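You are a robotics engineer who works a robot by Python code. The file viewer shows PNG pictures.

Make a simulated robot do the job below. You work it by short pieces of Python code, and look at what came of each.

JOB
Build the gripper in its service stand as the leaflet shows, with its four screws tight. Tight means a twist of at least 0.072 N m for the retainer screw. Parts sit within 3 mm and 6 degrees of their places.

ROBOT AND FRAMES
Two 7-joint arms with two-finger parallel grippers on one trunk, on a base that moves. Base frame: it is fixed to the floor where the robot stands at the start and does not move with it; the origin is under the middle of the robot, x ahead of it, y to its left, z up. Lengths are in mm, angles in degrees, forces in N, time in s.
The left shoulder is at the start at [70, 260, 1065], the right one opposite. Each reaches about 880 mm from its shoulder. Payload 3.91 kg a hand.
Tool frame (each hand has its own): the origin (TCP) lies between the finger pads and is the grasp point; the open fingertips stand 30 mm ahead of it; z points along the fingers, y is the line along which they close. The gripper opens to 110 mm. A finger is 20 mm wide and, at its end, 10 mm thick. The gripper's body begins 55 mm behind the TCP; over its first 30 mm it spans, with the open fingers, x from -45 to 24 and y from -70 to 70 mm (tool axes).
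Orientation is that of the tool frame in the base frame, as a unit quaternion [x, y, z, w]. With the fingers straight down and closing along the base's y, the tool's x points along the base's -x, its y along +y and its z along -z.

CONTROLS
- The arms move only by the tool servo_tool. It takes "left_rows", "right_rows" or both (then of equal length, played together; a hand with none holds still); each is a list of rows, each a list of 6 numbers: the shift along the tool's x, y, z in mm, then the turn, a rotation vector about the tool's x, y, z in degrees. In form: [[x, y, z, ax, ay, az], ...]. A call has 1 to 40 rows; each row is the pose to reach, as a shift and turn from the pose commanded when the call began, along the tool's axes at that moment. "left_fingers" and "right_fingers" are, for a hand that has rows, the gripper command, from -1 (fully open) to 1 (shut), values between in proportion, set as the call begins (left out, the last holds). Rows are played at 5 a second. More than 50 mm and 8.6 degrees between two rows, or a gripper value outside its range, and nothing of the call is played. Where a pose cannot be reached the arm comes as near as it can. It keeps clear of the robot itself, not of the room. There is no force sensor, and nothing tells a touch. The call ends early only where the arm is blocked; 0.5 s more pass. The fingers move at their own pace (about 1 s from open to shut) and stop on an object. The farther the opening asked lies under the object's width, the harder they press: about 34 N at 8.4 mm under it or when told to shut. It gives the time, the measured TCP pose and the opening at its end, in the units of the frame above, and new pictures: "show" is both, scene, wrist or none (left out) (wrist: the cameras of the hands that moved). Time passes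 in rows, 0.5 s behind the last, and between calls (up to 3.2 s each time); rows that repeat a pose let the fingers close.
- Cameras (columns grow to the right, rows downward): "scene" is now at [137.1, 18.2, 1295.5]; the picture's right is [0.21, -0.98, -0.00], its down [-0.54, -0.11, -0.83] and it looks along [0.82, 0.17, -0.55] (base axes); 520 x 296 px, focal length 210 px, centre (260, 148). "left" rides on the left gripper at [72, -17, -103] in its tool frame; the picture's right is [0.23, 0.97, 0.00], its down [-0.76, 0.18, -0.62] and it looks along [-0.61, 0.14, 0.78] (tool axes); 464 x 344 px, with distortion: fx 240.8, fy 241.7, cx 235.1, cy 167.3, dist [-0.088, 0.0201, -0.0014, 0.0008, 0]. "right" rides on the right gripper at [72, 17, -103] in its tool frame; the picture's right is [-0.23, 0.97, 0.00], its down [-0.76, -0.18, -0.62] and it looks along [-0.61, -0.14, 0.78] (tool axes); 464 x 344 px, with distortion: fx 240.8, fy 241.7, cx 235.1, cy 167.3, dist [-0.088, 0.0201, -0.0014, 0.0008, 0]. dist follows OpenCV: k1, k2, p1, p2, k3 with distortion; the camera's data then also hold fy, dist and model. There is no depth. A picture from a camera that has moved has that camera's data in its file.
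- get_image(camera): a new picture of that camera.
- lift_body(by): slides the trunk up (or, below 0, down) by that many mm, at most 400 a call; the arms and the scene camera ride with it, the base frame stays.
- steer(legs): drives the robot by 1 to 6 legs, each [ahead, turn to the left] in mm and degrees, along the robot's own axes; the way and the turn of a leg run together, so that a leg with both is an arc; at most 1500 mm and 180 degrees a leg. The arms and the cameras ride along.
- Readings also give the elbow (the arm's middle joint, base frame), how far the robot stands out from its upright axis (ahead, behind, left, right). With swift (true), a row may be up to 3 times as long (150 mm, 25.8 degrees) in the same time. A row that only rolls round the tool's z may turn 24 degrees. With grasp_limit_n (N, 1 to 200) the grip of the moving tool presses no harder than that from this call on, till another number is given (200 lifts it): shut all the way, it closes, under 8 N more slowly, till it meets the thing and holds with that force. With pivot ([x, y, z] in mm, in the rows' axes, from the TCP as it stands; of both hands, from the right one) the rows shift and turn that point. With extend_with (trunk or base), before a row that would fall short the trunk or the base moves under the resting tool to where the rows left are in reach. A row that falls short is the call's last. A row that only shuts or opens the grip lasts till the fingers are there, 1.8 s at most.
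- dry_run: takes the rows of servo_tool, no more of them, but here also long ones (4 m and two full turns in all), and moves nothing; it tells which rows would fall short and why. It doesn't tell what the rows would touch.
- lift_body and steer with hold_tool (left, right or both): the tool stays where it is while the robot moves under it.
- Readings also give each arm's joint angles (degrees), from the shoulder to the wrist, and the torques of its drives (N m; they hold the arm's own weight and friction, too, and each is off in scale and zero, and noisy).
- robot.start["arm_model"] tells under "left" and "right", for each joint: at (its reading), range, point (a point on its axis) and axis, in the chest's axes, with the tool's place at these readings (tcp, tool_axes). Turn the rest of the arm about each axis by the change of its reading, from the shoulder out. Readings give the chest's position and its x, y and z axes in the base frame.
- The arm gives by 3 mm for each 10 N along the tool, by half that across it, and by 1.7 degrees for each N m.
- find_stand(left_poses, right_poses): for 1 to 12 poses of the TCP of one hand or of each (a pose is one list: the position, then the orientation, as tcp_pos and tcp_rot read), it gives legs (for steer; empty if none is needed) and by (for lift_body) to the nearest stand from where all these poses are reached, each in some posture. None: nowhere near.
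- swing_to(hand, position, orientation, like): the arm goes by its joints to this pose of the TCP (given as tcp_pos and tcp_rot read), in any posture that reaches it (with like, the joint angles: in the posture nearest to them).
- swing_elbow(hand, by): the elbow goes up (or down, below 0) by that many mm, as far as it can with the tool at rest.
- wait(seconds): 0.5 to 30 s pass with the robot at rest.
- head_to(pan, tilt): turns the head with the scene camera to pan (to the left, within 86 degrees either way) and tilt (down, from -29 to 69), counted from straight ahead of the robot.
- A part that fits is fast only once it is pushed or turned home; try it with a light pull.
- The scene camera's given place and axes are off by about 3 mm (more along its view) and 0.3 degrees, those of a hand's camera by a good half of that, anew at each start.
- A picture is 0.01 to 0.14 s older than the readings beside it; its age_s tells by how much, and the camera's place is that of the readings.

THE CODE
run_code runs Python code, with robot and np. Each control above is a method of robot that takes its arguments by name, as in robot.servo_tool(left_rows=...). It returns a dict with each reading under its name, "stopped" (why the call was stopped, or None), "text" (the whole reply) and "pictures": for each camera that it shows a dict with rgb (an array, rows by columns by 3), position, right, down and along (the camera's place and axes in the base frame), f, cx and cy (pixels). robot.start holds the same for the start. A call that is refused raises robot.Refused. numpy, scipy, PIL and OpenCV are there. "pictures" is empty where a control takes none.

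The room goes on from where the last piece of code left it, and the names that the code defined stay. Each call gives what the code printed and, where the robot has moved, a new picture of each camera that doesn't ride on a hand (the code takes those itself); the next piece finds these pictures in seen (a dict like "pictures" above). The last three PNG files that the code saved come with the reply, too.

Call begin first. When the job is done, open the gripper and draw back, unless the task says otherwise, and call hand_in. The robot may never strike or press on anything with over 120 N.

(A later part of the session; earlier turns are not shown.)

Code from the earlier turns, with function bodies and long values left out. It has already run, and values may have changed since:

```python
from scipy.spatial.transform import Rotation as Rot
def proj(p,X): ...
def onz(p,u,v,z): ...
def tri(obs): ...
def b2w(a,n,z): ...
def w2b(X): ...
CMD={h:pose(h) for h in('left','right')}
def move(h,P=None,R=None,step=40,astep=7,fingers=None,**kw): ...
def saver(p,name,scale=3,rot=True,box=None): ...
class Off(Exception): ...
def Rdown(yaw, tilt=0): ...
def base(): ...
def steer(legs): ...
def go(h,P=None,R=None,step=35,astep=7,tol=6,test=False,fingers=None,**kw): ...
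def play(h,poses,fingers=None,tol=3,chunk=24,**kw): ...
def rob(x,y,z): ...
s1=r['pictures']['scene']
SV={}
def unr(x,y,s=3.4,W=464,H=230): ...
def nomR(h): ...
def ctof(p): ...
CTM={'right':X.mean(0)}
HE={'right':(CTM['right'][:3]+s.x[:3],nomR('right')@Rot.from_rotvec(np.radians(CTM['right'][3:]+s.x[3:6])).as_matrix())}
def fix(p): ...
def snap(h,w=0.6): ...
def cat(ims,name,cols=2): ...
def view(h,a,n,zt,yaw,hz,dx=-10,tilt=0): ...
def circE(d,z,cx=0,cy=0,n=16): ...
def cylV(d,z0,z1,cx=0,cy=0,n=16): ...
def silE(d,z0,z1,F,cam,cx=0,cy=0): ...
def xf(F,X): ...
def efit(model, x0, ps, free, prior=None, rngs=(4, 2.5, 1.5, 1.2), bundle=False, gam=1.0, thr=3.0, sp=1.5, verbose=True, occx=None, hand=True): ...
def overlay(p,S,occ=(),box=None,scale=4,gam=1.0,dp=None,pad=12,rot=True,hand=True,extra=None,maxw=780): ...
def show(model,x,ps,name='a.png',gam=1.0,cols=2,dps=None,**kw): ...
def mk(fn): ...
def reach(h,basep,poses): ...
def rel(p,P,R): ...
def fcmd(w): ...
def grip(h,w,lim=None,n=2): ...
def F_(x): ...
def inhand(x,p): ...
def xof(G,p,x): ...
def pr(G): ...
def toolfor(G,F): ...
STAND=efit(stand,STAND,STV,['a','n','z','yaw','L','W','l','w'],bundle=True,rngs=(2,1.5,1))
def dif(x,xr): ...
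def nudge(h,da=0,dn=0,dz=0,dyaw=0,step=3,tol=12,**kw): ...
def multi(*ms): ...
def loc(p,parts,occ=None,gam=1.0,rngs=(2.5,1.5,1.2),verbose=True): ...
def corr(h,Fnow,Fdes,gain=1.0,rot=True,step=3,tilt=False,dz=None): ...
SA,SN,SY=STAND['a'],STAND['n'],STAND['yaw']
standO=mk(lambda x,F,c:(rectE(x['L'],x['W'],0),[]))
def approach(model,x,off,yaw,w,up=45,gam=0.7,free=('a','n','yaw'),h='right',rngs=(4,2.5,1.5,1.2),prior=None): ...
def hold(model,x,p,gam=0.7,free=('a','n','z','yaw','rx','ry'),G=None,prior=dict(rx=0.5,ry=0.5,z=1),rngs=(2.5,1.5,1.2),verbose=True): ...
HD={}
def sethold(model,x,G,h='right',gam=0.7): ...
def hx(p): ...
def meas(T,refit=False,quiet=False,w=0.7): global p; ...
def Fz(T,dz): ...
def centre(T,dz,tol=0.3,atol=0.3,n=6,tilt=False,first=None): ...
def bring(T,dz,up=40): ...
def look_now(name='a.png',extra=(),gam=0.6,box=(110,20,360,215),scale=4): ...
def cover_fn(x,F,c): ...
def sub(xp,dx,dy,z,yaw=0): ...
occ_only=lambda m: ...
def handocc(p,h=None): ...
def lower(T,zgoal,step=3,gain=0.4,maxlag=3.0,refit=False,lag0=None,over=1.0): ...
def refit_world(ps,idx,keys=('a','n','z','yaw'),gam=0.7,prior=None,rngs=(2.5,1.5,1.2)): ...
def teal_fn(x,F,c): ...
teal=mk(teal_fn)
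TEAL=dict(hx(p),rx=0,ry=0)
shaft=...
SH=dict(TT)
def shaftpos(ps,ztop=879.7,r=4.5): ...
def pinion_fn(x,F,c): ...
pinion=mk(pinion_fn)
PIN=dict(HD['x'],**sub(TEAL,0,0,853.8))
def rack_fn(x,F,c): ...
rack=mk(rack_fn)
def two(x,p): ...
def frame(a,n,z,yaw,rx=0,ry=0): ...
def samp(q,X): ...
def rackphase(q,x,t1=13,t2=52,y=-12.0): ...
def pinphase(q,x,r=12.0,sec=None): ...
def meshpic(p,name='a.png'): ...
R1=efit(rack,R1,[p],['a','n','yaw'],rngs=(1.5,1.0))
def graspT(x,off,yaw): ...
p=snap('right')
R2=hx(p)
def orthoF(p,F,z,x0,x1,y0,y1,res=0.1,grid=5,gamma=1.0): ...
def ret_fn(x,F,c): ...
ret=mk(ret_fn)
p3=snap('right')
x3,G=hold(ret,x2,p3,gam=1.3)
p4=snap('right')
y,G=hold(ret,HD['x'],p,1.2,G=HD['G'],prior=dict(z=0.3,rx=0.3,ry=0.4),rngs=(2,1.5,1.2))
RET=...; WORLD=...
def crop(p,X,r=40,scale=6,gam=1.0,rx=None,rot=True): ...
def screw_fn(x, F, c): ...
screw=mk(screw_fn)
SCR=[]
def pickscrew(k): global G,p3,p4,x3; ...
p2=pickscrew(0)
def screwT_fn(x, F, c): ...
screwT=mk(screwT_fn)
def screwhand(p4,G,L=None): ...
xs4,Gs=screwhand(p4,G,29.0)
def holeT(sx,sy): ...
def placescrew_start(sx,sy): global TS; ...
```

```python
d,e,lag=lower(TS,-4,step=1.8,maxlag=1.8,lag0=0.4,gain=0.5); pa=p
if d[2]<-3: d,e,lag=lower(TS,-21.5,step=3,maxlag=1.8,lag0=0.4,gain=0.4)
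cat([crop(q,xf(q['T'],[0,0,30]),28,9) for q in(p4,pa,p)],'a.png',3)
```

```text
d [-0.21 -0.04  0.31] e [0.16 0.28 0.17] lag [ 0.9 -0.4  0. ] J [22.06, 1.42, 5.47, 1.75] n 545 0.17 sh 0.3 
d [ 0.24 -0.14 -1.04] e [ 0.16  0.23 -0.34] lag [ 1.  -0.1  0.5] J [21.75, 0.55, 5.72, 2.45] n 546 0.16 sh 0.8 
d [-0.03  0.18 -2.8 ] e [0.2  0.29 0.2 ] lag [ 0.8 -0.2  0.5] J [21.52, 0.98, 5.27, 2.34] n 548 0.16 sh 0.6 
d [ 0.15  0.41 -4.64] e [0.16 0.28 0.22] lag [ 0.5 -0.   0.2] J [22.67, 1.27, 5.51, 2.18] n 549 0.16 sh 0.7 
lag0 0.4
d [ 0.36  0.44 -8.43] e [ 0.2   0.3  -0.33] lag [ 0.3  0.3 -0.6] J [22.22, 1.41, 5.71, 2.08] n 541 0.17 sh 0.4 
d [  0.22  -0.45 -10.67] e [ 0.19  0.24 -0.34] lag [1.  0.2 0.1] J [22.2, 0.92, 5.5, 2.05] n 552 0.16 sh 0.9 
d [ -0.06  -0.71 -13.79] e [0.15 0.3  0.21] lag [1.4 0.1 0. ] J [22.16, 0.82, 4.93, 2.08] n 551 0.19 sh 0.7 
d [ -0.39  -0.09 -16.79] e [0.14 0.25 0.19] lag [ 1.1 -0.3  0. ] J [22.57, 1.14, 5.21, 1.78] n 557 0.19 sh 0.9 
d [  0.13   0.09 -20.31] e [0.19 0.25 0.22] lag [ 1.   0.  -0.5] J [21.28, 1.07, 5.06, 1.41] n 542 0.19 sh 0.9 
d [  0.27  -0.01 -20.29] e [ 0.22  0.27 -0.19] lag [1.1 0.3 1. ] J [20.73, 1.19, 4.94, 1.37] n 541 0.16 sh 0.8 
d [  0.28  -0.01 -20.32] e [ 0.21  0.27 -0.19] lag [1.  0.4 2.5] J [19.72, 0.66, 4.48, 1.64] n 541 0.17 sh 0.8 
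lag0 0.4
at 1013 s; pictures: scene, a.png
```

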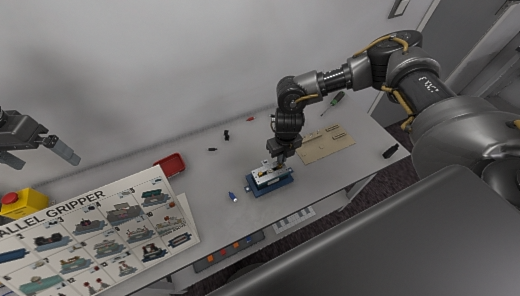

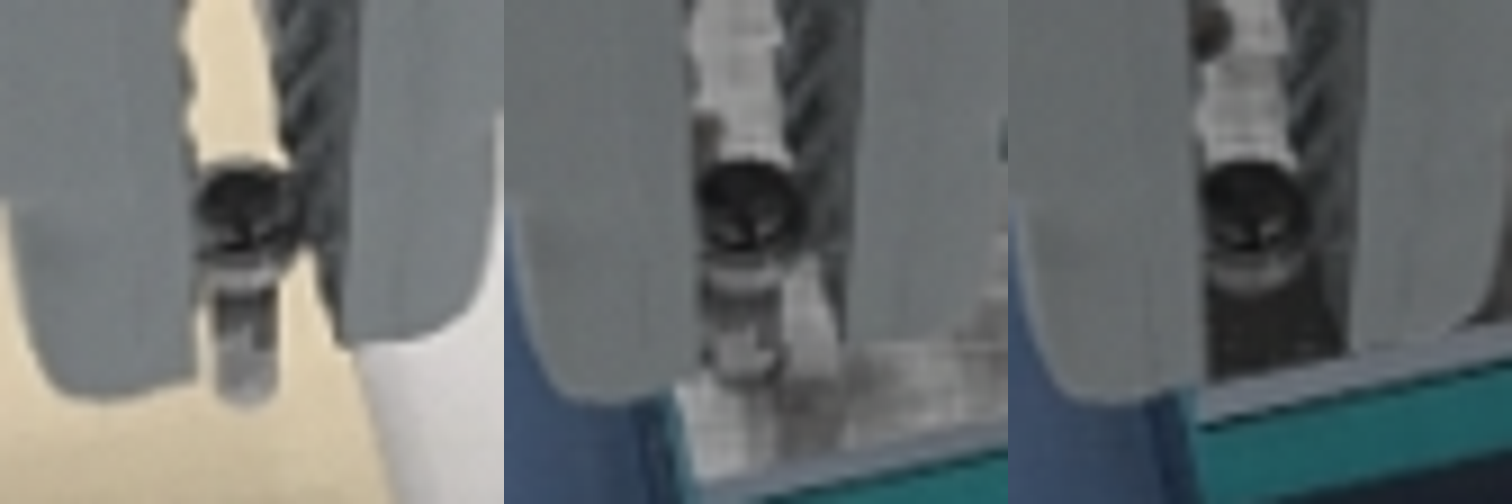

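```python
def release_screw():
    nudge('right',dz=1.8); grip('right',17); nudge('right',dz=15,step=5); nudge('right',dz=45,step=15)
def doscrew(k,sx,sy):
    global xs4,Gs,pa,p2
    go('right',b2w(1330,600,940),Rdown(180))
    p2=pickscrew(k); xs4,Gs=screwhand(p4,G,29.0)
    if efit.med>0.35 or efit.n<15 or np.abs(pr(Gs)[1][:2]).max()>2.5:
        cat([overlay(p4,*screwT(xs4,p4),scale=12,pad=10)],'a.png'); raise Off()
    nudge('right',dz=25,step=15)
    placescrew_start(sx,sy)
    d,e,lag=lower(TS,-4,step=1.8,maxlag=1.8,lag0=0.4,gain=0.5); pa=p
    if d[2]<-3: d,e,lag=lower(TS,-21.5,step=3.5,maxlag=1.6,lag0=0.4,gain=0.4)
    cat([crop(q,xf(q['T'],[0,0,30]),28,8) for q in(p4,pa,p)],'a.png',3)
    return d
release_screw()
d=doscrew(1,-1,1)
```

```text
n 20 med px 0.22 a=1362.34±0.28 n=619.75±0.35
n 23 med px 0.33 a=1362.27±0.32 n=620.04±0.31
before grip [ 0.04 -1.09 22.78]
n 22 med px 0.24 a=1362.25±0.33 n=620.25±0.32
before grip [ 0.06 -1.19 22.63]
width 8.2
n 15 med px 0.08 a=1362.75±0.33 n=619.15±0.29
in hand (array([-1.05, -0.31, 23.01]), array([-0.13, -0.43, 89.77])) 8.2
n 27 med px 0.12 a=1362.19±0.24 n=619.44±0.31 rx=-0.13±1.11 ry=-0.17±1.01
(array([-1.29, -0.88, 52.  ]), array([0.32, 0.08, 0.  ]))
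d [-1.73  0.3  39.16] e [ 0.44 -0.06  0.28] lag [-0.2 -1.7  1.7] J [24.07, 0.29, 6.07, 0.88] n 615 0.12 sh 0.7 
d [ 1.53 -0.66  3.46] e [ 0.38 -0.03  0.26] lag [ 0.4 -0.2 -0.9] J [24.3, 0.24, 5.73, 1.98] n 674 0.15 sh 1.3 
d [-0.24  0.22  3.09] e [ 0.35 -0.1  -0.28] lag [ 0.2 -0.5 -0.3] J [23.96, -0.31, 5.64, 1.77] n 680 0.15 sh 0.6 
d [0.08 0.37 1.3 ] e [ 0.38 -0.09 -0.25] lag [-0.1 -0.3 -0.3] J [24.26, 0.26, 6.0, 1.47] n 678 0.17 sh 1.6 
d [ 0.15  0.17 -0.27] e [ 0.36 -0.04  0.3 ] lag [-0.1 -0.1 -0. ] J [23.55, -0.7, 5.58, 1.95] n 677 0.15 sh 0.6 
d [-0.2  -0.87 -1.82] e [ 0.47 -0.05 -0.21] lag [ 1.  -0.4  0.2] J [23.67, -0.01, 5.98, 1.52] n 672 0.16 sh 0.6 
d [-0.68 -0.28 -3.65] e [ 0.46 -0.09 -0.18] lag [ 0.8 -1.   0.2] J [22.76, 0.19, 5.92, 1.68] n 688 0.16 sh 0.8 
lag0 0.4
d [-0.26  0.08 -7.65] e [ 0.37 -0.05 -0.19] lag [ 0.5 -0.8 -0.3] J [23.28, 0.48, 6.13, 2.35] n 703 0.16 sh 1.0 
d [  0.1    0.13 -11.5 ] e [ 0.32 -0.01  0.28] lag [ 0.4 -0.5 -0.7] J [23.97, 0.71, 5.63, 1.9] n 696 0.17 sh 0.7 
d [  0.53  -0.63 -15.52] e [ 0.35 -0.03  0.29] lag [ 1.1 -0.1 -1.2] J [23.73, -0.62, 6.23, 2.21] n 685 0.18 sh 0.5 
d [  0.47   0.93 -18.96] e [ 0.38 -0.06 -0.19] lag [-0.2  0.1 -1.1] J [23.6, -0.61, 5.62, 2.09] n 699 0.18 sh 0.7 
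d [  0.41   1.13 -20.94] e [ 0.43  0.   -0.17] lag [-0.7  0.2 -0.3] J [22.87, 1.38, 4.59, 1.96] n 615 0.27 sh 0.5 
d [  0.41   1.16 -20.96] e [ 0.44 -0.02 -0.18] lag [-1.2  0.4  0.9] J [21.86, 0.7, 3.99, 1.37] n 614 0.26 sh 0.5 
d [  0.43   1.17 -20.82] e [ 0.7  -0.13  0.33] lag [-1.4  0.5  2.2] J [20.92, 2.03, 3.86, 1.57] n 597 0.27 sh 0.2 
lag0 0.4
at 1052 s; pictures: scene, a.png
```

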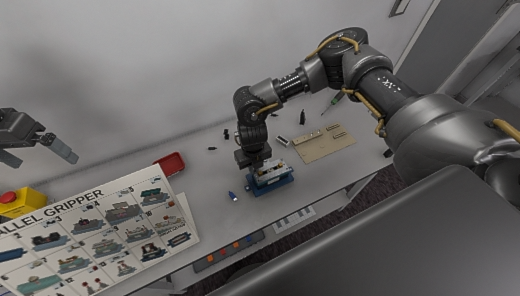

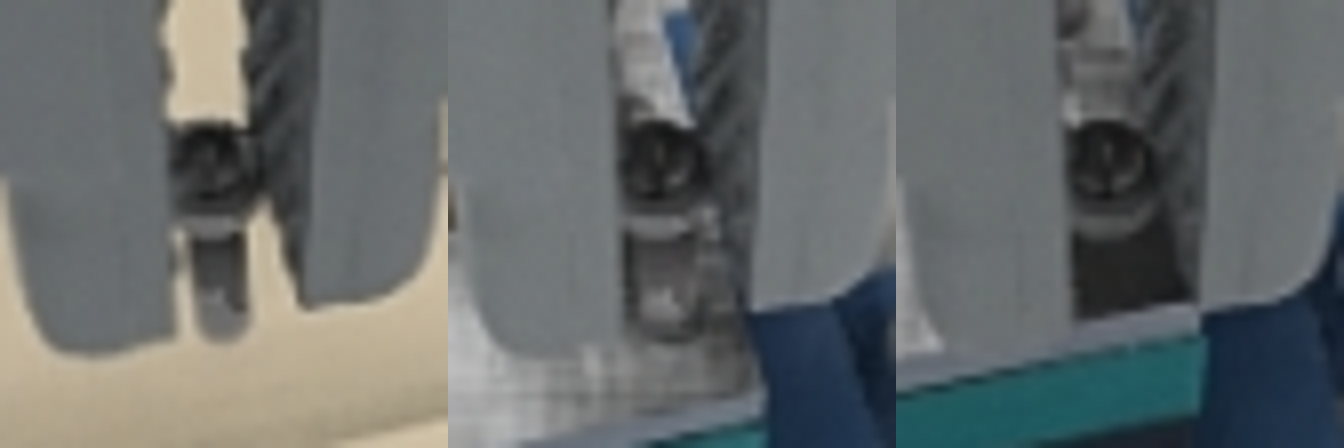

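```python
nudge('right',1.0,0,0); release_screw()
q=snap('right'); refit_world([q],1,keys=('a','n','yaw'))
d=doscrew(2,1,-1)
```

```text
n 649 med px 0.11 a=1146.71±0.16 n=514.39±0.11 yaw=-0.08±0.10
moved (array([1.31, 0.01, 0.  ]), array([ 0.  ,  0.  , -0.61]))
n 21 med px 0.21 a=1396.38±0.29 n=619.09±0.34
n 18 med px 0.12 a=1397.46±0.27 n=620.75±0.28
before grip [ 1.05 -0.27 21.77]
width 8.2
n 15 med px 0.34 a=1398.17±0.35 n=620.42±0.37
in hand (array([ 0.22,  0.28, 21.58]), array([-0.26, -0.13, 90.11])) 8.2
n 19 med px 0.14 a=1396.61±0.27 n=618.98±0.32 rx=-0.09±1.18 ry=-0.43±1.01
(array([-0.26, -0.35, 50.57]), array([-0.01,  0.14,  0.  ]))
d [-1.4  -1.62 37.79] e [-0.07 -0.09  0.16] lag [ 1.6 -1.4  0.3] J [20.88, 1.07, 5.31, 1.53] n 630 0.14 sh 1.0 
d [1.26 0.34 5.52] e [ 0.01 -0.17  0.12] lag [ 1.3 -0.2 -0.2] J [20.36, 1.35, 5.35, 2.71] n 697 0.14 sh 0.7 
d [0.61 0.78 3.  ] e [-0.1  -0.16  0.11] lag [0.4 0.5 0.3] J [20.52, 1.33, 5.17, 1.95] n 712 0.14 sh 1.2 
d [-0.26  0.18  2.69] e [-0.03 -0.08  0.13] lag [0.5 0.1 0.3] J [20.87, 1.09, 5.1, 2.77] n 706 0.15 sh 0.4 
d [-0.11  0.28  0.45] e [-0.02 -0.03 -0.37] lag [ 0.3  0.1 -0.1] J [20.74, 1.79, 5.47, 2.7] n 699 0.12 sh 1.0 
d [ 0.07  0.04 -2.06] e [-0.04  0.03 -0.32] lag [ 0.4  0.3 -0.8] J [20.63, 1.46, 5.04, 3.25] n 694 0.14 sh 1.5 
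d [ 0.27  0.05 -2.99] e [-0.03  0.03  0.13] lag [0.4 0.6 0.1] J [21.48, 1.3, 5.85, 3.1] n 711 0.16 sh 1.1 
d [-0.31  0.46 -4.47] e [-0.06 -0.02  0.16] lag [-0.1  0.1 -0.1] J [19.89, 1.63, 4.8, 2.57] n 715 0.14 sh 1.0 
lag0 0.4
d [ 0.22  0.49 -4.67] e [ 0.05 -0.16  0.16] lag [-0.2  0.4  3.2] J [17.04, 1.07, 3.18, 1.54] n 715 0.14 sh 0.7 
lag0 0.4
at 1085 s; pictures: scene, a.png
```

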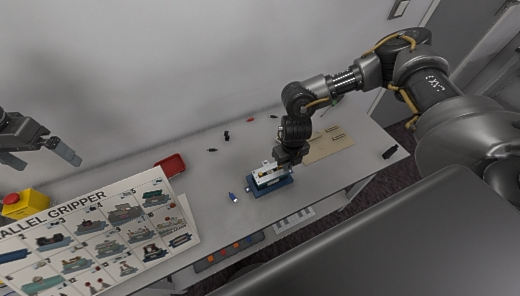

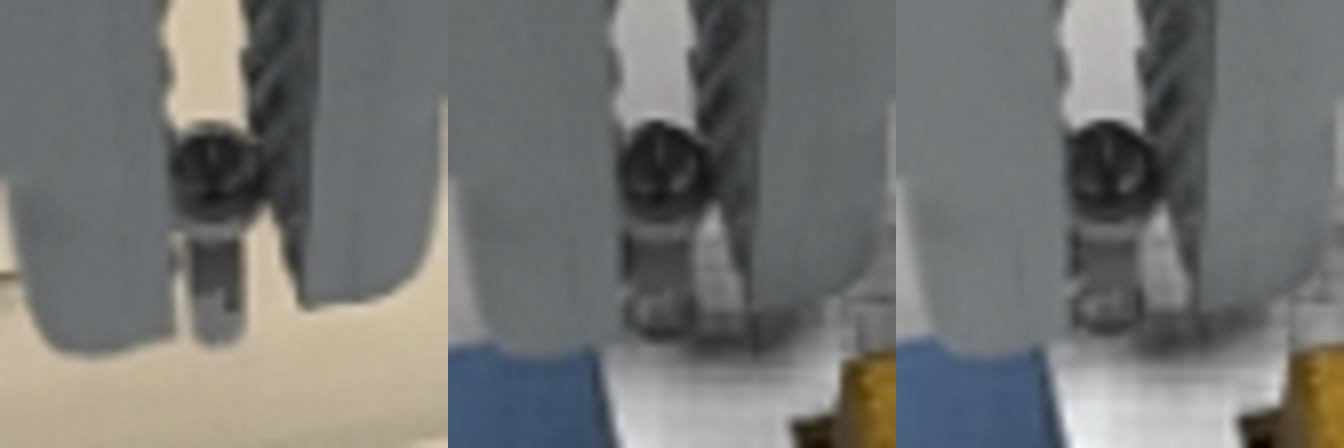

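```python
def wiggle(h,r=1.0,turns=2,dz=0,n=8):
    P,R=CMD[h]; ps=[]
    for i in range(turns*n):
        k=min(1,(i+1)/4,(turns*n-i)/4); t=2*np.pi*i/n; ps.append((P+b2w(k*r*np.cos(t),k*r*np.sin(t),dz*(i+1)/(turns*n)),R))
    ps.append((P+[0,0,dz],R)); return play(h,ps,tol=14)
nudge('right',-0.7,0,2.2); meas(TS)
wiggle('right',1.0,2,dz=-1.2); d,e,lag=meas(TS)
```

```text
d [ 0.24  0.51 -4.51] e [-0.1  -0.11  0.11] lag [0.4 0.4 1.2] J [19.94, 0.21, 5.25, 1.91] n 712 0.14 sh 0.9 
d [-0.42  0.5  -4.92] e [ 0.1  -0.16  0.13] lag [ 0.6 -0.3  2. ] J [18.02, 1.81, 4.05, 2.54] n 719 0.13 sh 0.7
at 1090 s; pictures: scene
```

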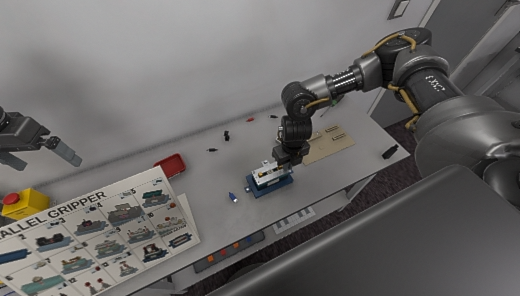

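```python
def retnow(p):
    y=efit(multi((standO,STAND),(ret,None)),RET,[p],['a','n','yaw'],occx=HD['model'](hx(p),p)[1]+rack(R1,p)[1]+rack(R2,p)[1],bundle=True,verbose=False,rngs=(2.5,1.5,1.2)); print('ret vs stand',dif(y,STAND)); return y
retnow(p)
nudge('right',0,0,3.2); d,e,lag=meas(TS)
nudge('right',-1.2,0.7,0); d,e,lag=meas(TS); RET.update(retnow(p))
nudge('right',0,0,-2.0); d,e,lag=meas(TS)
nudge('right',0,0,-1.5); d,e,lag=meas(TS)
```

```text
ret vs stand (array([ 0.81, -1.16, 44.83]), array([ 0. ,  0. , -0.5]))
d [-0.35  0.38 -4.74] e [-0.05  0.01  0.14] lag [ 0.5 -0.1 -1.1] J [20.38, 0.53, 5.35, 2.91] n 714 0.13 sh 1.1 
d [ 0.31  1.32 -3.86] e [-0.07 -0.05  0.17] lag [ 0.8 -0.1 -0.2] J [20.76, 1.2, 4.99, 2.68] n 705 0.15 sh 1.4 
ret vs stand (array([ 0.68, -1.25, 44.83]), array([ 0. ,  0. , -0.5]))
d [-0.22  2.01 -6.  ] e [-0.01 -0.1   0.18] lag [ 0.2 -0.7 -0.3] J [21.06, 1.42, 5.35, 2.48] n 710 0.14 sh 0.9 
d [-0.01  1.98 -7.01] e [ 0.02 -0.01  0.17] lag [ 0.2 -0.4  0.2] J [20.76, 1.22, 4.81, 2.69] n 715 0.15 sh 0.8
at 1095 s; pictures: scene
```

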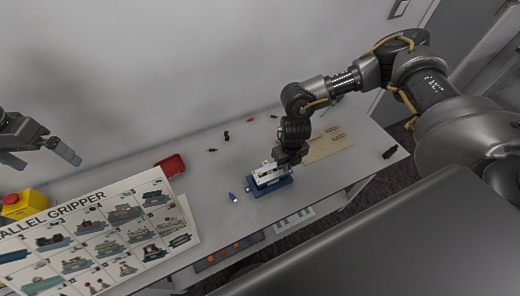

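```python
RET.update(retnow(p)); TS=holeT(1,-1); d,e,lag=meas(TS)
d,e,lag=lower(TS,-21.5,step=3.5,maxlag=1.6,lag0=0.0,gain=0.3)
RET.update(retnow(p))
if d[2]<-18.5:
    release_screw(); grip('right',100)
    V9=[view('right',SA,SN,868,180,62,dx=-5,tilt=-15),view('right',SA,SN,868,90,75,dx=-10,tilt=-15),view('right',SA,SN,868,20,62,dx=-5,tilt=-15),view('right',SA,SN,868,270,75,dx=-10,tilt=-15)]
    refit_world(V9,1,keys=('a','n','z','yaw'),gam=1.1); print(dif(RET,STAND))
    cat([overlay(q,*multi(*WORLD)({},q),scale=None,gam=0.8) for q in V9],'a.png')
```

```text
ret vs stand (array([ 0.66, -1.34, 44.83]), array([ 0.  ,  0.  , -0.44]))
d [ 0.64  1.22 -6.98] e [ 0.02 -0.03  0.08] lag [ 0.2 -0.5  0.2] J [20.82, 0.99, 5.92, 2.32] n 712 0.15 sh 0.8 
d [  0.65   0.53 -10.58] e [-0.02  0.01  0.09] lag [ 0.5 -0.3  0.1] J [20.28, 1.47, 5.48, 2.75] n 724 0.14 sh 0.6 
d [  0.03   0.15 -14.62] e [ 0.06 -0.1   0.08] lag [ 0.8 -0.8 -0.4] J [20.41, 2.08, 5.08, 3.67] n 725 0.15 sh 0.5 
d [ -0.01   0.46 -18.38] e [-0.   -0.03 -0.09] lag [ 0.4 -0.8 -0.7] J [20.27, 1.77, 5.05, 3.36] n 739 0.23 sh 0.8 
d [  0.22   0.69 -20.1 ] e [ 0.02  0.01 -0.05] lag [ 0.  -0.5  1. ] J [19.3, 1.22, 5.26, 2.95] n 741 0.23 sh 0.5 
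d [  0.23   0.72 -20.16] e [ 0.07 -0.05 -0.04] lag [-0.1 -0.5  2.6] J [17.61, 1.83, 2.98, 1.29] n 742 0.23 sh 0.5 
lag0 0.0
ret vs stand (array([ 0.67, -1.71, 44.83]), array([ 0.  ,  0.  , -0.11]))
n 2555 med px 0.15 a=1146.14±0.09 n=514.11±0.06 z=863.17±0.13 yaw=0.34±0.05
moved (array([0.2 , 0.89, 0.4 ]), array([ 0.  ,  0.  , -0.03]))
(array([ 0.88, -0.82, 45.23]), array([ 0.  ,  0.  , -0.14]))
at 1126 s; pictures: scene, a.png
```

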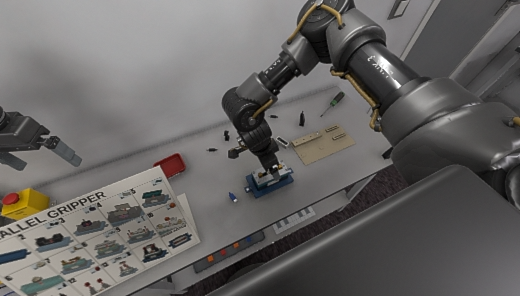

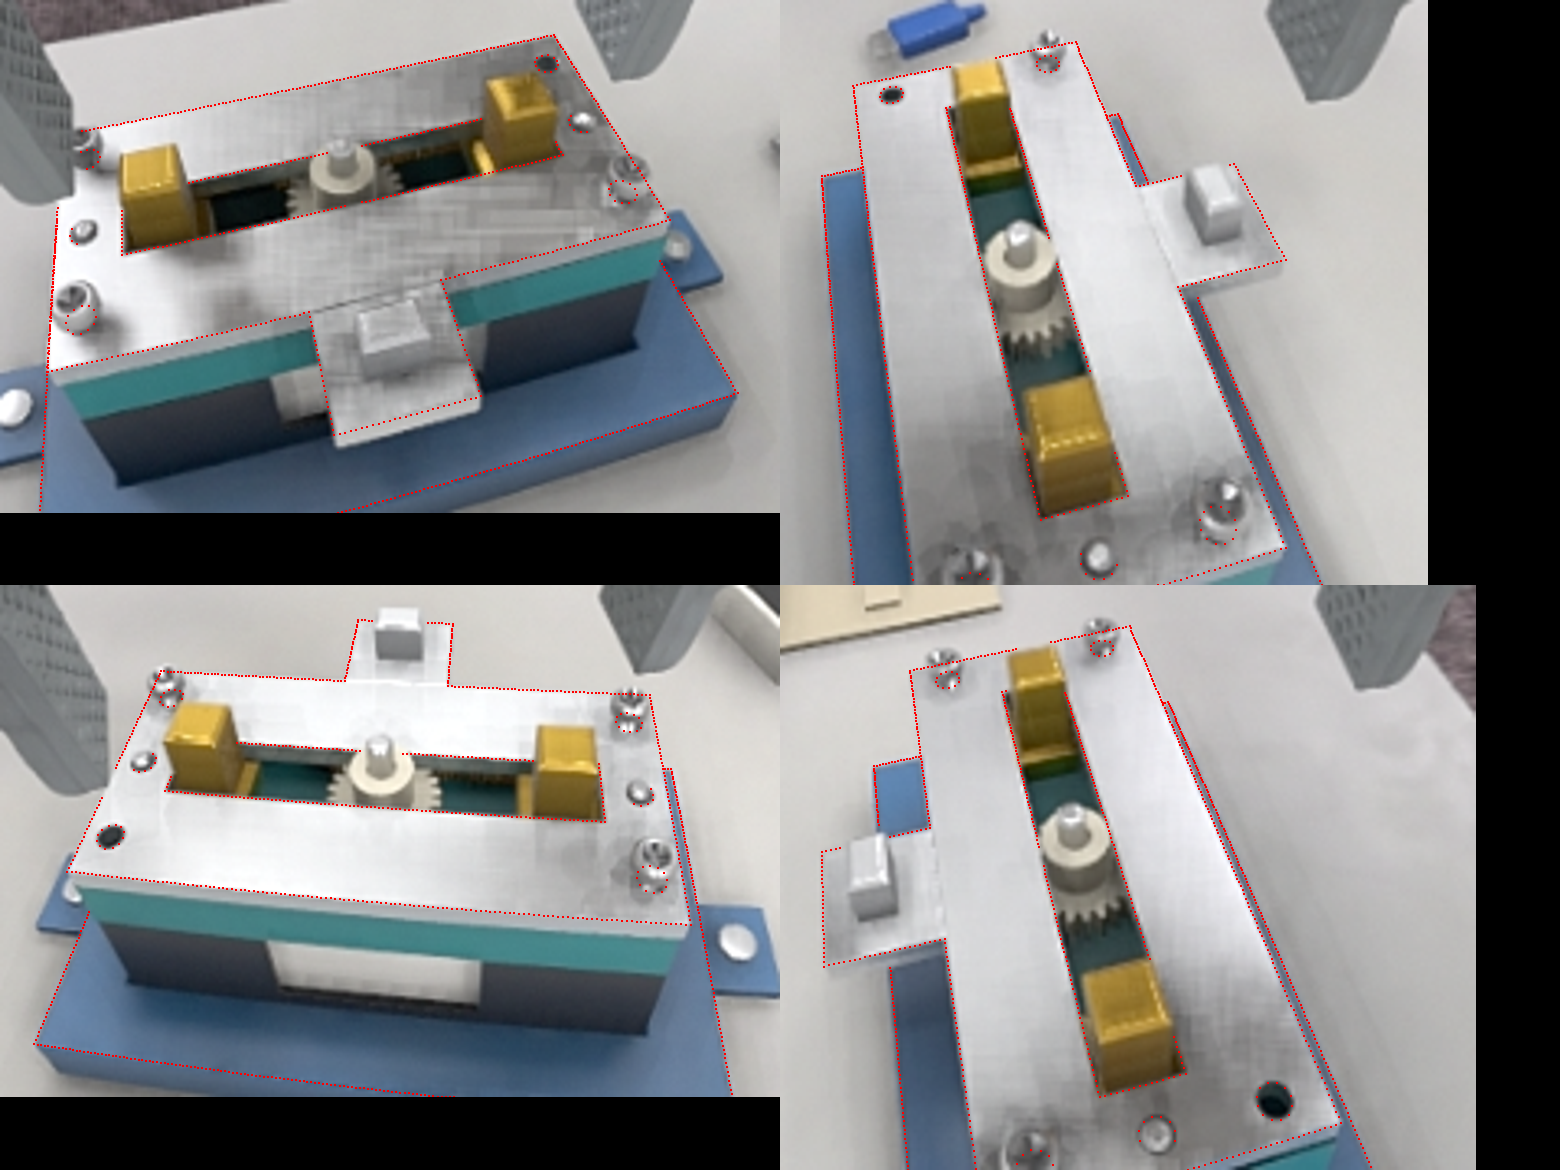

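```python
heads=mk(lambda x,F,c:(np.zeros((0,2,3)),[cylV(10,5.7,15.5,56*sx,20*sy,10) for sx,sy in x['list']]+[cylV(7,5.7,8,56*sx,0,8) for sx in(-1,1)]))
HEADS=dict(RET,list=[(1,1),(-1,1),(1,-1)])
WALL=[(standO,STAND),(ret,RET),(occ_only(teal),TEAL),(shaft,SH),(occ_only(pinion),PIN),(occ_only(rack),R1),(occ_only(rack),R2),(heads,HEADS)]
WORLD=WALL[1:]
go('right',b2w(1200,540,960),Rdown(180))
d=doscrew(3,-1,-1)
```

```text
n 23 med px 0.14 a=1431.96±0.25 n=620.74±0.29
n 19 med px 0.18 a=1431.79±0.31 n=621.59±0.36
before grip [ 0.04  0.08 23.17]
width 8.0
n 13 med px 0.19 a=1431.88±0.38 n=620.11±0.41
in hand (array([-1.01,  0.42, 22.87]), array([-0.02,  0.17, 90.07])) 8.0
n 17 med px 0.21 a=1431.90±0.32 n=619.73±0.34 rx=0.15±1.28 ry=0.50±1.24
(array([-1.18,  0.24, 51.87]), array([-0.02, -0.49,  0.  ]))
d [ 0.03  0.93 39.11] e [ 0.02  0.38 -0.22] lag [-0.9 -0.1  1.6] J [22.17, -0.26, 5.87, 1.84] n 394 0.08 sh 0.5 
d [ 0.6  -1.34  4.43] e [-0.03  0.39 -0.21] lag [0.4 0.5 0. ] J [22.24, 0.05, 5.33, 2.15] n 466 0.10 sh 0.4 
d [-1.01 -0.32  2.4 ] e [-0.11  0.41  0.32] lag [ 0.6 -0.5 -0.1] J [22.63, -0.17, 5.51, 2.64] n 463 0.12 sh 1.2 
d [0.53 0.22 2.29] e [-0.07  0.35  0.31] lag [ 0.3  0.3 -0.2] J [22.38, -0.01, 5.44, 2.88] n 470 0.13 sh 0.8 
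d [-0.5  -0.21  2.91] e [-0.04  0.5  -0.2 ] lag [ 0.7 -0.2  0.2] J [22.61, 0.01, 4.66, 2.5] n 461 0.12 sh 0.4 
d [ 0.65 -0.51  1.81] e [-0.06  0.44 -0.2 ] lag [ 1.1  0.6 -0.6] J [22.33, -0.1, 4.93, 2.5] n 470 0.12 sh 0.7 
d [ 0.04 -0.04  2.26] e [-0.04  0.37  0.27] lag [ 1.   0.3 -0.6] J [22.08, -0.34, 5.51, 2.84] n 470 0.09 sh 0.5 
d [-0.23 -0.88  1.08] e [-0.06  0.45  0.27] lag [1.8 0.2 0. ] J [22.41, 0.27, 5.06, 2.51] n 465 0.10 sh 0.8 
d [ 0.37  0.07 -1.15] e [-0.04  0.51 -0.24] lag [ 1.3  0.7 -0.4] J [22.65, -0.03, 5.74, 2.46] n 470 0.10 sh 0.8 
d [ 0.57  0.14 -2.06] e [-0.01  0.53 -0.22] lag [1.2 1.1 0.5] J [22.15, -0.08, 6.02, 2.81] n 475 0.11 sh 0.7 
d [-0.38 -0.34 -4.64] e [-0.09  0.52 -0.22] lag [ 1.6  0.4 -0.3] J [21.84, -0.59, 5.41, 2.33] n 474 0.10 sh 1.2 
lag0 0.4
d [-0.01 -0.04 -8.02] e [-0.07  0.5   0.27] lag [ 1.4  0.6 -0.2] J [22.44, 0.66, 4.83, 2.5] n 489 0.12 sh 0.7 
d [ -0.14   0.34 -11.63] e [-0.07  0.5   0.23] lag [ 1.1  0.5 -0.3] J [21.9, 0.39, 5.35, 2.79] n 490 0.14 sh 0.6 
d [ -0.37  -0.09 -15.48] e [-0.02  0.45  0.22] lag [ 1.4  0.2 -0.7] J [22.38, 1.09, 5.13, 2.17] n 498 0.11 sh 1.2 
d [ -0.3    0.19 -19.02] e [-0.01  0.52 -0.3 ] lag [ 1.2  0.1 -0.7] J [22.43, -0.21, 4.43, 3.07] n 496 0.15 sh 1.0 
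d [  0.07   0.24 -20.28] e [ 0.01  0.5  -0.33] lag [1.1 0.4 0.8] J [21.15, 0.46, 4.41, 3.15] n 505 0.14 sh 0.6 
d [  0.13   0.22 -20.32] e [0.   0.43 0.11] lag [1.  0.4 2.3] J [20.21, 0.02, 4.17, 2.58] n 507 0.14 sh 0.3 
lag0 0.4
at 1168 s; pictures: scene, a.png
```

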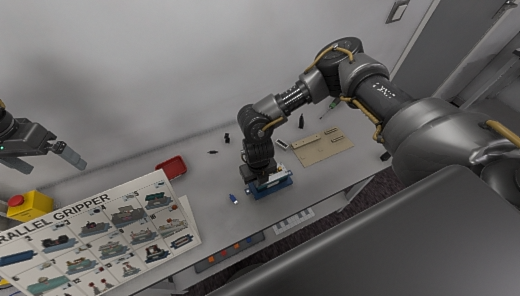

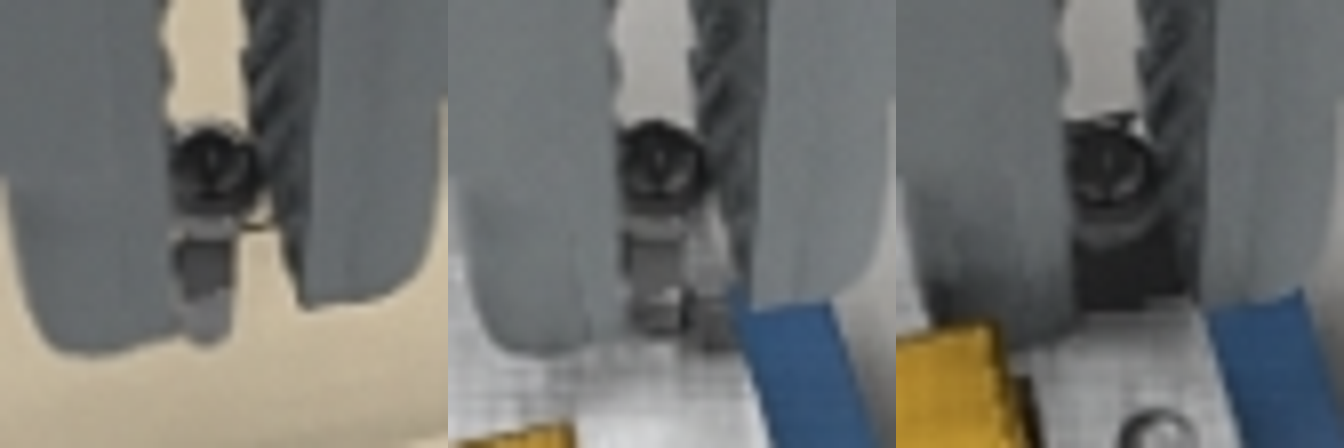

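```python
release_screw(); grip('right',100); HEADS['list']=[(1,1),(-1,1),(1,-1),(-1,-1)]
print('driver tip, ferrule',w2b(onz(SV['tray'],*unr(855,213),803)),w2b(onz(SV['tray'],*unr(1050,92),811)), w2b(onz(s1,1115/3,468/3,811)), w2b(onz(s1,1002/3,515/3,803)))
hp=[(b2w(1620,780,z),Rdown(y)) for y in(-60,120) for z in(835,950,1100)]
for a in(1150,1250,1350):
    for hd in(0,20,40): print('left pick',a,hd,reach('left',(a,76,hd,1340),hp))
hp=[(b2w(SA+sx*56,SN+sy*20,1040),Rdown(y)) for sx,sy in[(-1,-1),(1,1)] for y in(45,160,280)]
for a in(800,900,1000):
    for n in(-60,0,70): print('drive',a,n,reach('right',(a,n,90,1425),hp))
```

```text
driver tip, ferrule [1515.19  712.22  803.  ] [1619.8   753.55  811.  ] [1712.97  787.17  811.  ] [1519.38  704.27  803.  ]
left pick 1150 0 [17, 22, 6, 11, 22, 6]
left pick 1150 20 [-1, 18, 12, -1, 14, 12]
left pick 1150 40 [-1, -1, -1, -1, -1, -1]
left pick 1250 0 [36, 20, 0, 36, 20, 0]
left pick 1250 20 [33, 22, 10, 33, 22, 10]
left pick 1250 40 [-1, -1, 16, -1, -1, 16]
left pick 1350 0 [41, 1, -1, 41, 1, -1]
left pick 1350 20 [30, 22, 7, 30, 22, 7]
left pick 1350 40 [31, 22, 15, 28, 22, 15]
drive 800 -60 [20, 20, 20, 20, 20, 19]
drive 800 0 [20, 20, 20, 24, 24, 24]
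drive 800 70 [21, 21, 21, 19, 19, 19]
drive 900 -60 [24, 24, 24, 22, 22, 22]
drive 900 0 [22, 22, 22, 23, 23, 23]
drive 900 70 [20, 20, 20, 16, 16, 16]
drive 1000 -60 [20, 20, 20, 21, 21, 21]
drive 1000 0 [20, 20, 20, 20, 20, 20]
drive 1000 70 [22, 22, 22, 15, 15, 15]
at 1174 s; pictures: scene
```

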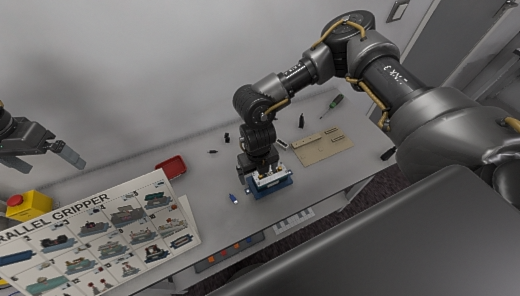

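```python
go('right',b2w(1200,520,1000),Rdown(90)); go('right',rob(520,-330,1120),Rdown(45))
r=steer([[0,-50]]); r=robot.head_to(pan=20,tilt=50)
LC=[]
def view0(h,a,n,zt,yaw,hz,dx=-10,tilt=0,roll=0):
    R=Rdown(yaw,tilt)@Rot.from_euler('x',roll,degrees=True).as_matrix(); go(h,b2w(a,n,zt)-R[:,2]*hz+R[:,0]*dx,R); return snap(h)
go('left',b2w(1145,520,1080),Rdown(-90))
for yaw,hz,dx,tilt,roll in[(-90,80,-30,0,0),(-135,80,-20,0,15),(-180,70,-15,0,0),(-180,90,-5,-18,0),(-180,80,-15,18,0),(-225,80,-20,0,-15),(-270,80,-30,0,0),(-270,90,-10,-18,0),(-180,80,-15,0,18),(-90,90,-10,-18,0),(-90,90,-25,15,0)]:
    try: LC.append(view0('left',SA,SN,868,yaw,hz,dx,tilt,roll))
    except Off: pass
X=np.array([ctof(q) for q in LC]); CTM['left']=X.mean(0); print(len(LC),X.mean(0),X.std(0))
HE['left']=(CTM['left'][:3].copy(),nomR('left')@Rot.from_rotvec(np.radians(CTM['left'][3:])).as_matrix())
for q in LC: fix(q)
cat([overlay(q,*multi(*WALL)({},q),scale=None,gam=0.9,maxw=500) for q in LC[::2]],'a.png',3)
```

```text
base a,n,heading(from +a toward bench) [927.3  76.8  39.9] [610.1, -702.2, -13.7]
11 [  72.09  -17.24 -102.33    0.06    0.03    0.13] [0.52 0.8  0.58 0.08 0.08 0.09]
at 1214 s; pictures: scene, a.png
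```

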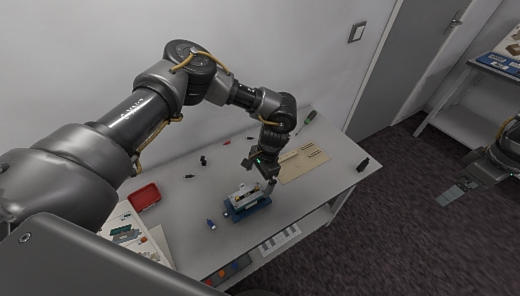

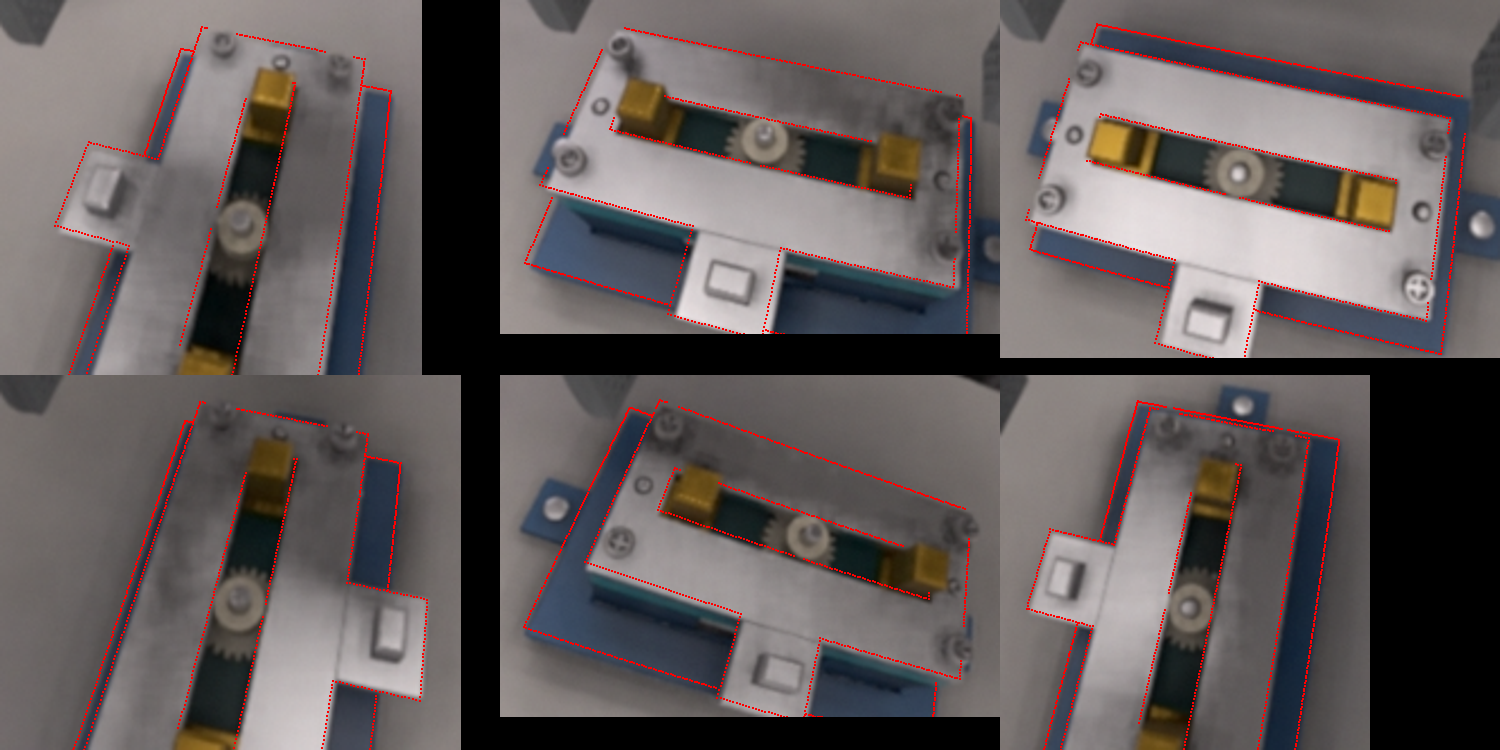

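```python
for it in range(3):
    Ds=[]
    for q in LC:
        loc(q,WALL,rngs=(4,2.5,1.5) if it==0 else (2.5,1.5),verbose=False); d=efit.dp[0]; R=q['T0'][1]
        Ds.append(np.r_[R.T@d[:3],R.T@d[3:],efit.med])
    Ds=np.array(Ds); m=np.median(Ds,0); print(m,Ds.std(0))
    HE['left']=(HE['left'][0]+m[:3],Rot.from_rotvec(np.radians(m[3:6])).as_matrix()@HE['left'][1])
print(HE['left'][0])
go('left',b2w(1145,520,1060),Rdown(-90)); go('left',rob(520,330,1120),Rdown(-90))
r=steer([[0,-base()[2]],[322,0],[0,20]])
go('left',b2w(1640,740,1000),Rdown(-70)); DV=[snap('left')]
saver(DV[0],'a.png',3,box=(0,0,464,230))
```

```text
[-0.43  0.94 -0.1  -0.12 -0.06  0.1   0.16] [0.45 0.3  0.31 0.04 0.03 0.05 0.02]
[ 0.04  0.02  0.05 -0.02 -0.02  0.07  0.16] [0.44 0.31 0.32 0.03 0.03 0.04 0.02]
[ 0.06  0.    0.04 -0.01 -0.02  0.04  0.15] [0.42 0.31 0.32 0.03 0.03 0.04 0.03]
[  71.76  -16.28 -102.35]
base a,n,heading(from +a toward bench) [1254.6   79.5   20.7] [805.9, -961.8, -33.1]
at 1227 s; pictures: scene, a.png
```

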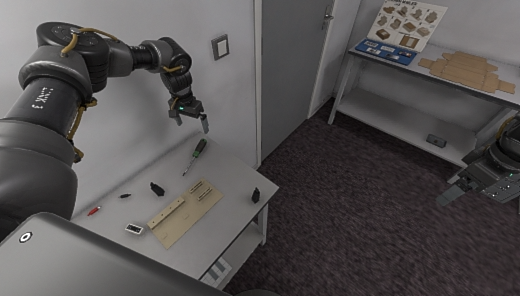

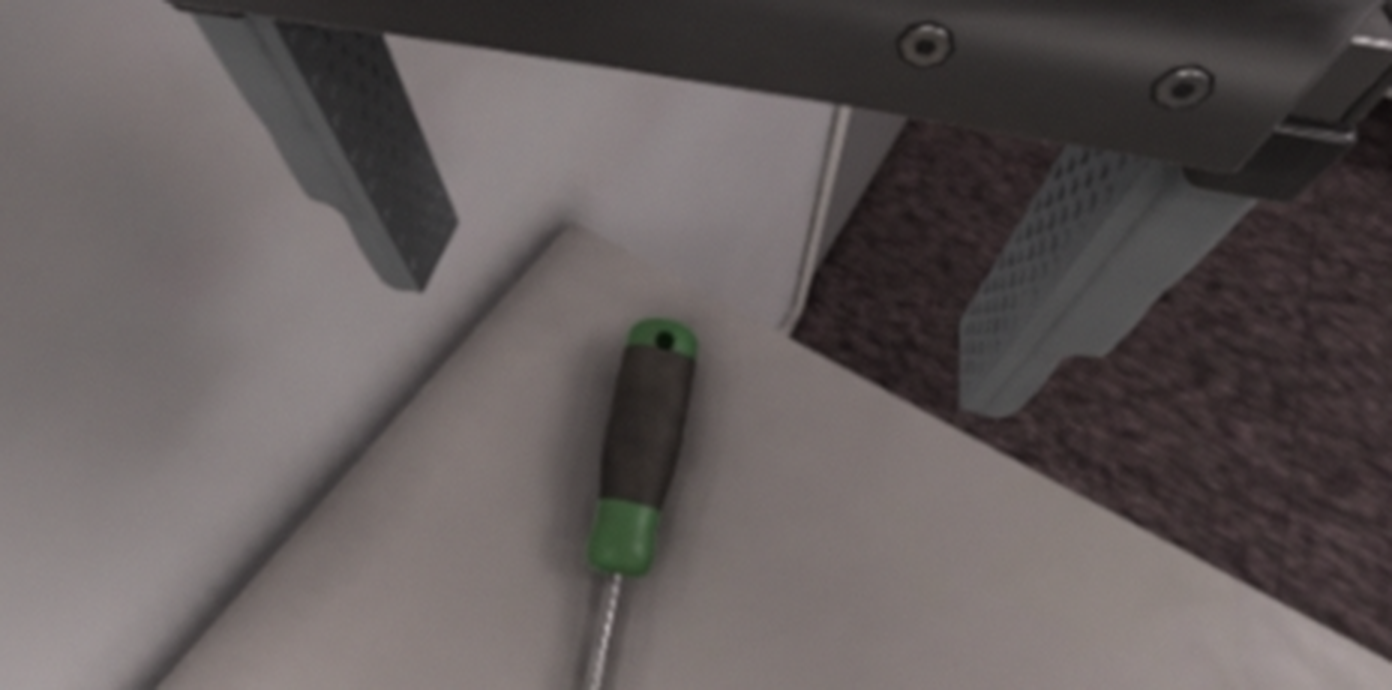

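```python
DV+=[view0('left',1655,765,812,-160,100,dx=-10),view0('left',1570,732,812,-160,110,dx=-10)]
Fd=frame(1612,749,812,21.5)
cat([orthoF(q,Fd,0,-115,125,-25,25,0.155,grid=10,gamma=0.7) for q in DV],'a.png',1)
```

```text
at 1232 s; pictures: scene, a.png
```

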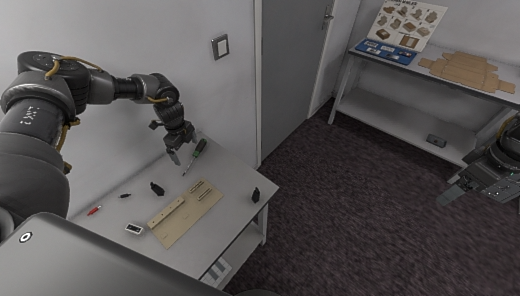

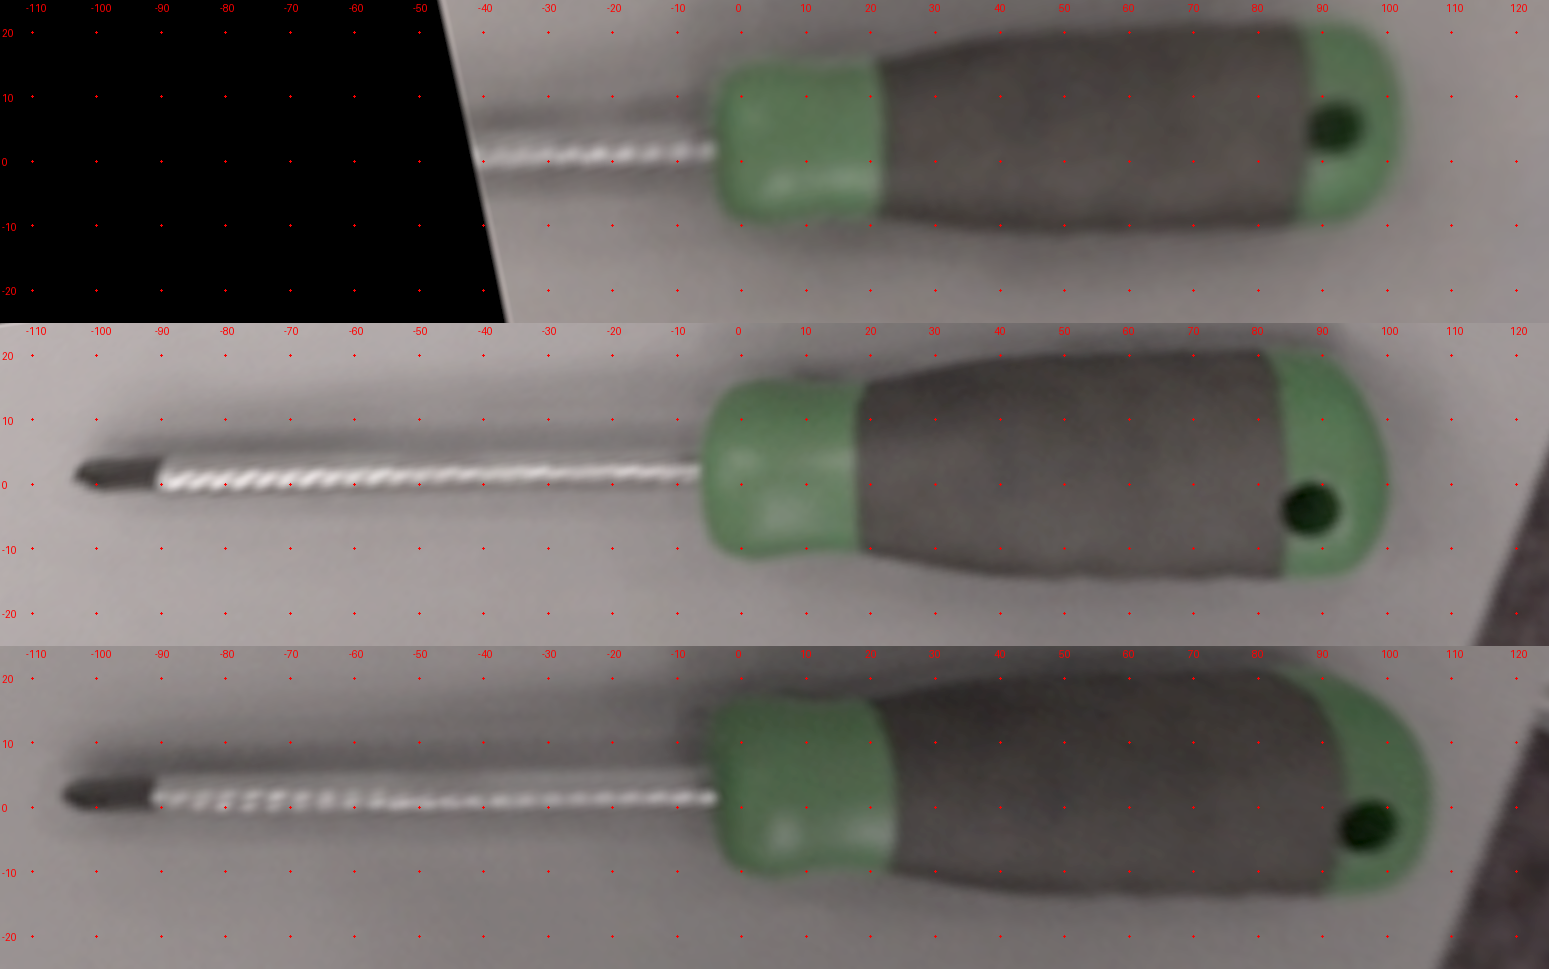

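```python
def revE(prof,F,cam):
    c=F[1].T@(cam-F[0]); L=np.hypot(c[0],c[1]); a0=np.arctan2(c[1],c[0]); E=[]
    for (s0,r0),(s1,r1) in prof:
        k=(r1-r0)/(s1-s0); cb=(r0+k*(c[2]-s0))/L
        if abs(cb)>=1: continue
        for a in(a0-np.arccos(cb),a0+np.arccos(cb)): E.append(((r0*np.cos(a),r0*np.sin(a),s0),(r1*np.cos(a),r1*np.sin(a),s1)))
    return E
def driver_fn(x,F,c):
    h=x['h']; hp=[(h+6,x['r1']),(h+22,x['r2']),(h+33,(x['r2']+x['r3'])/2+0.3),(h+45,x['r3']),(h+68,x['r4']),(h+88,x['r5'])]
    prof=[((0.8,0.9),(4.5,x['rs'])),((4.5,x['rs']),(12.5,x['rs']))]+([((14,x['rs']),(h-1,x['rs']))] if x.get('shaft',1) else [])+list(zip(hp[:-1],hp[1:]))
    E=revE(prof,F,c)
    if x.get('rings',1): E+=circE(2*x['r2'],h+x['g1'],n=20)+circE(2*x['r5'],h+x['g2'],n=20)
    O=[np.vstack([cylV(2*r-0.8,s,s) for s,r in hp[:2]+[(h+0.5,8)]]),np.vstack([cylV(2*r-0.6,s,s) for s,r in hp[1:]+[(h+100,10)]])]
    return E,O
driver=mk(driver_fn)
XT,e=tri([(DV[1],*proj(DV[1],xf(Fd,[-103.5,1.3,0]))[0]),(DV[2],*proj(DV[2],xf(Fd,[-105.3,2,0]))[0])]); print(w2b(XT),e); c=w2b(XT)
DD=dict(h=100,rs=2.5,r1=11.7,r2=11.5,r3=14.3,r4=14.7,r5=14.5,g1=23,g2=89)
DRV=efit(driver,dict(DD,a=c[0],n=c[1],z=c[2],yaw=22.8,rx=0,ry=90),DV,['a','n','z','yaw','ry','r1','r2','r3','r4','r5','g1','g2'],bundle=True,gam=0.7,prior=dict(a=1,n=1,z=1.5))
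show(driver,DRV,DV,gam=0.7,cols=3,maxw=520)
```

```text
[1513.03  710.5   807.79] [0.35, 0.35]
n 673 med px 0.18 a=1513.18±0.68 n=710.73±0.44 z=807.42±1.07 yaw=23.00±0.12 ry=86.53±0.42 r1=13.70±0.41 r2=11.86±0.26 r3=15.99±0.17 r4=16.43±0.18 r5=16.41±0.22 g1=21.53±2.46 g2=85.75±0.85
at 1232 s; pictures: a.png
```

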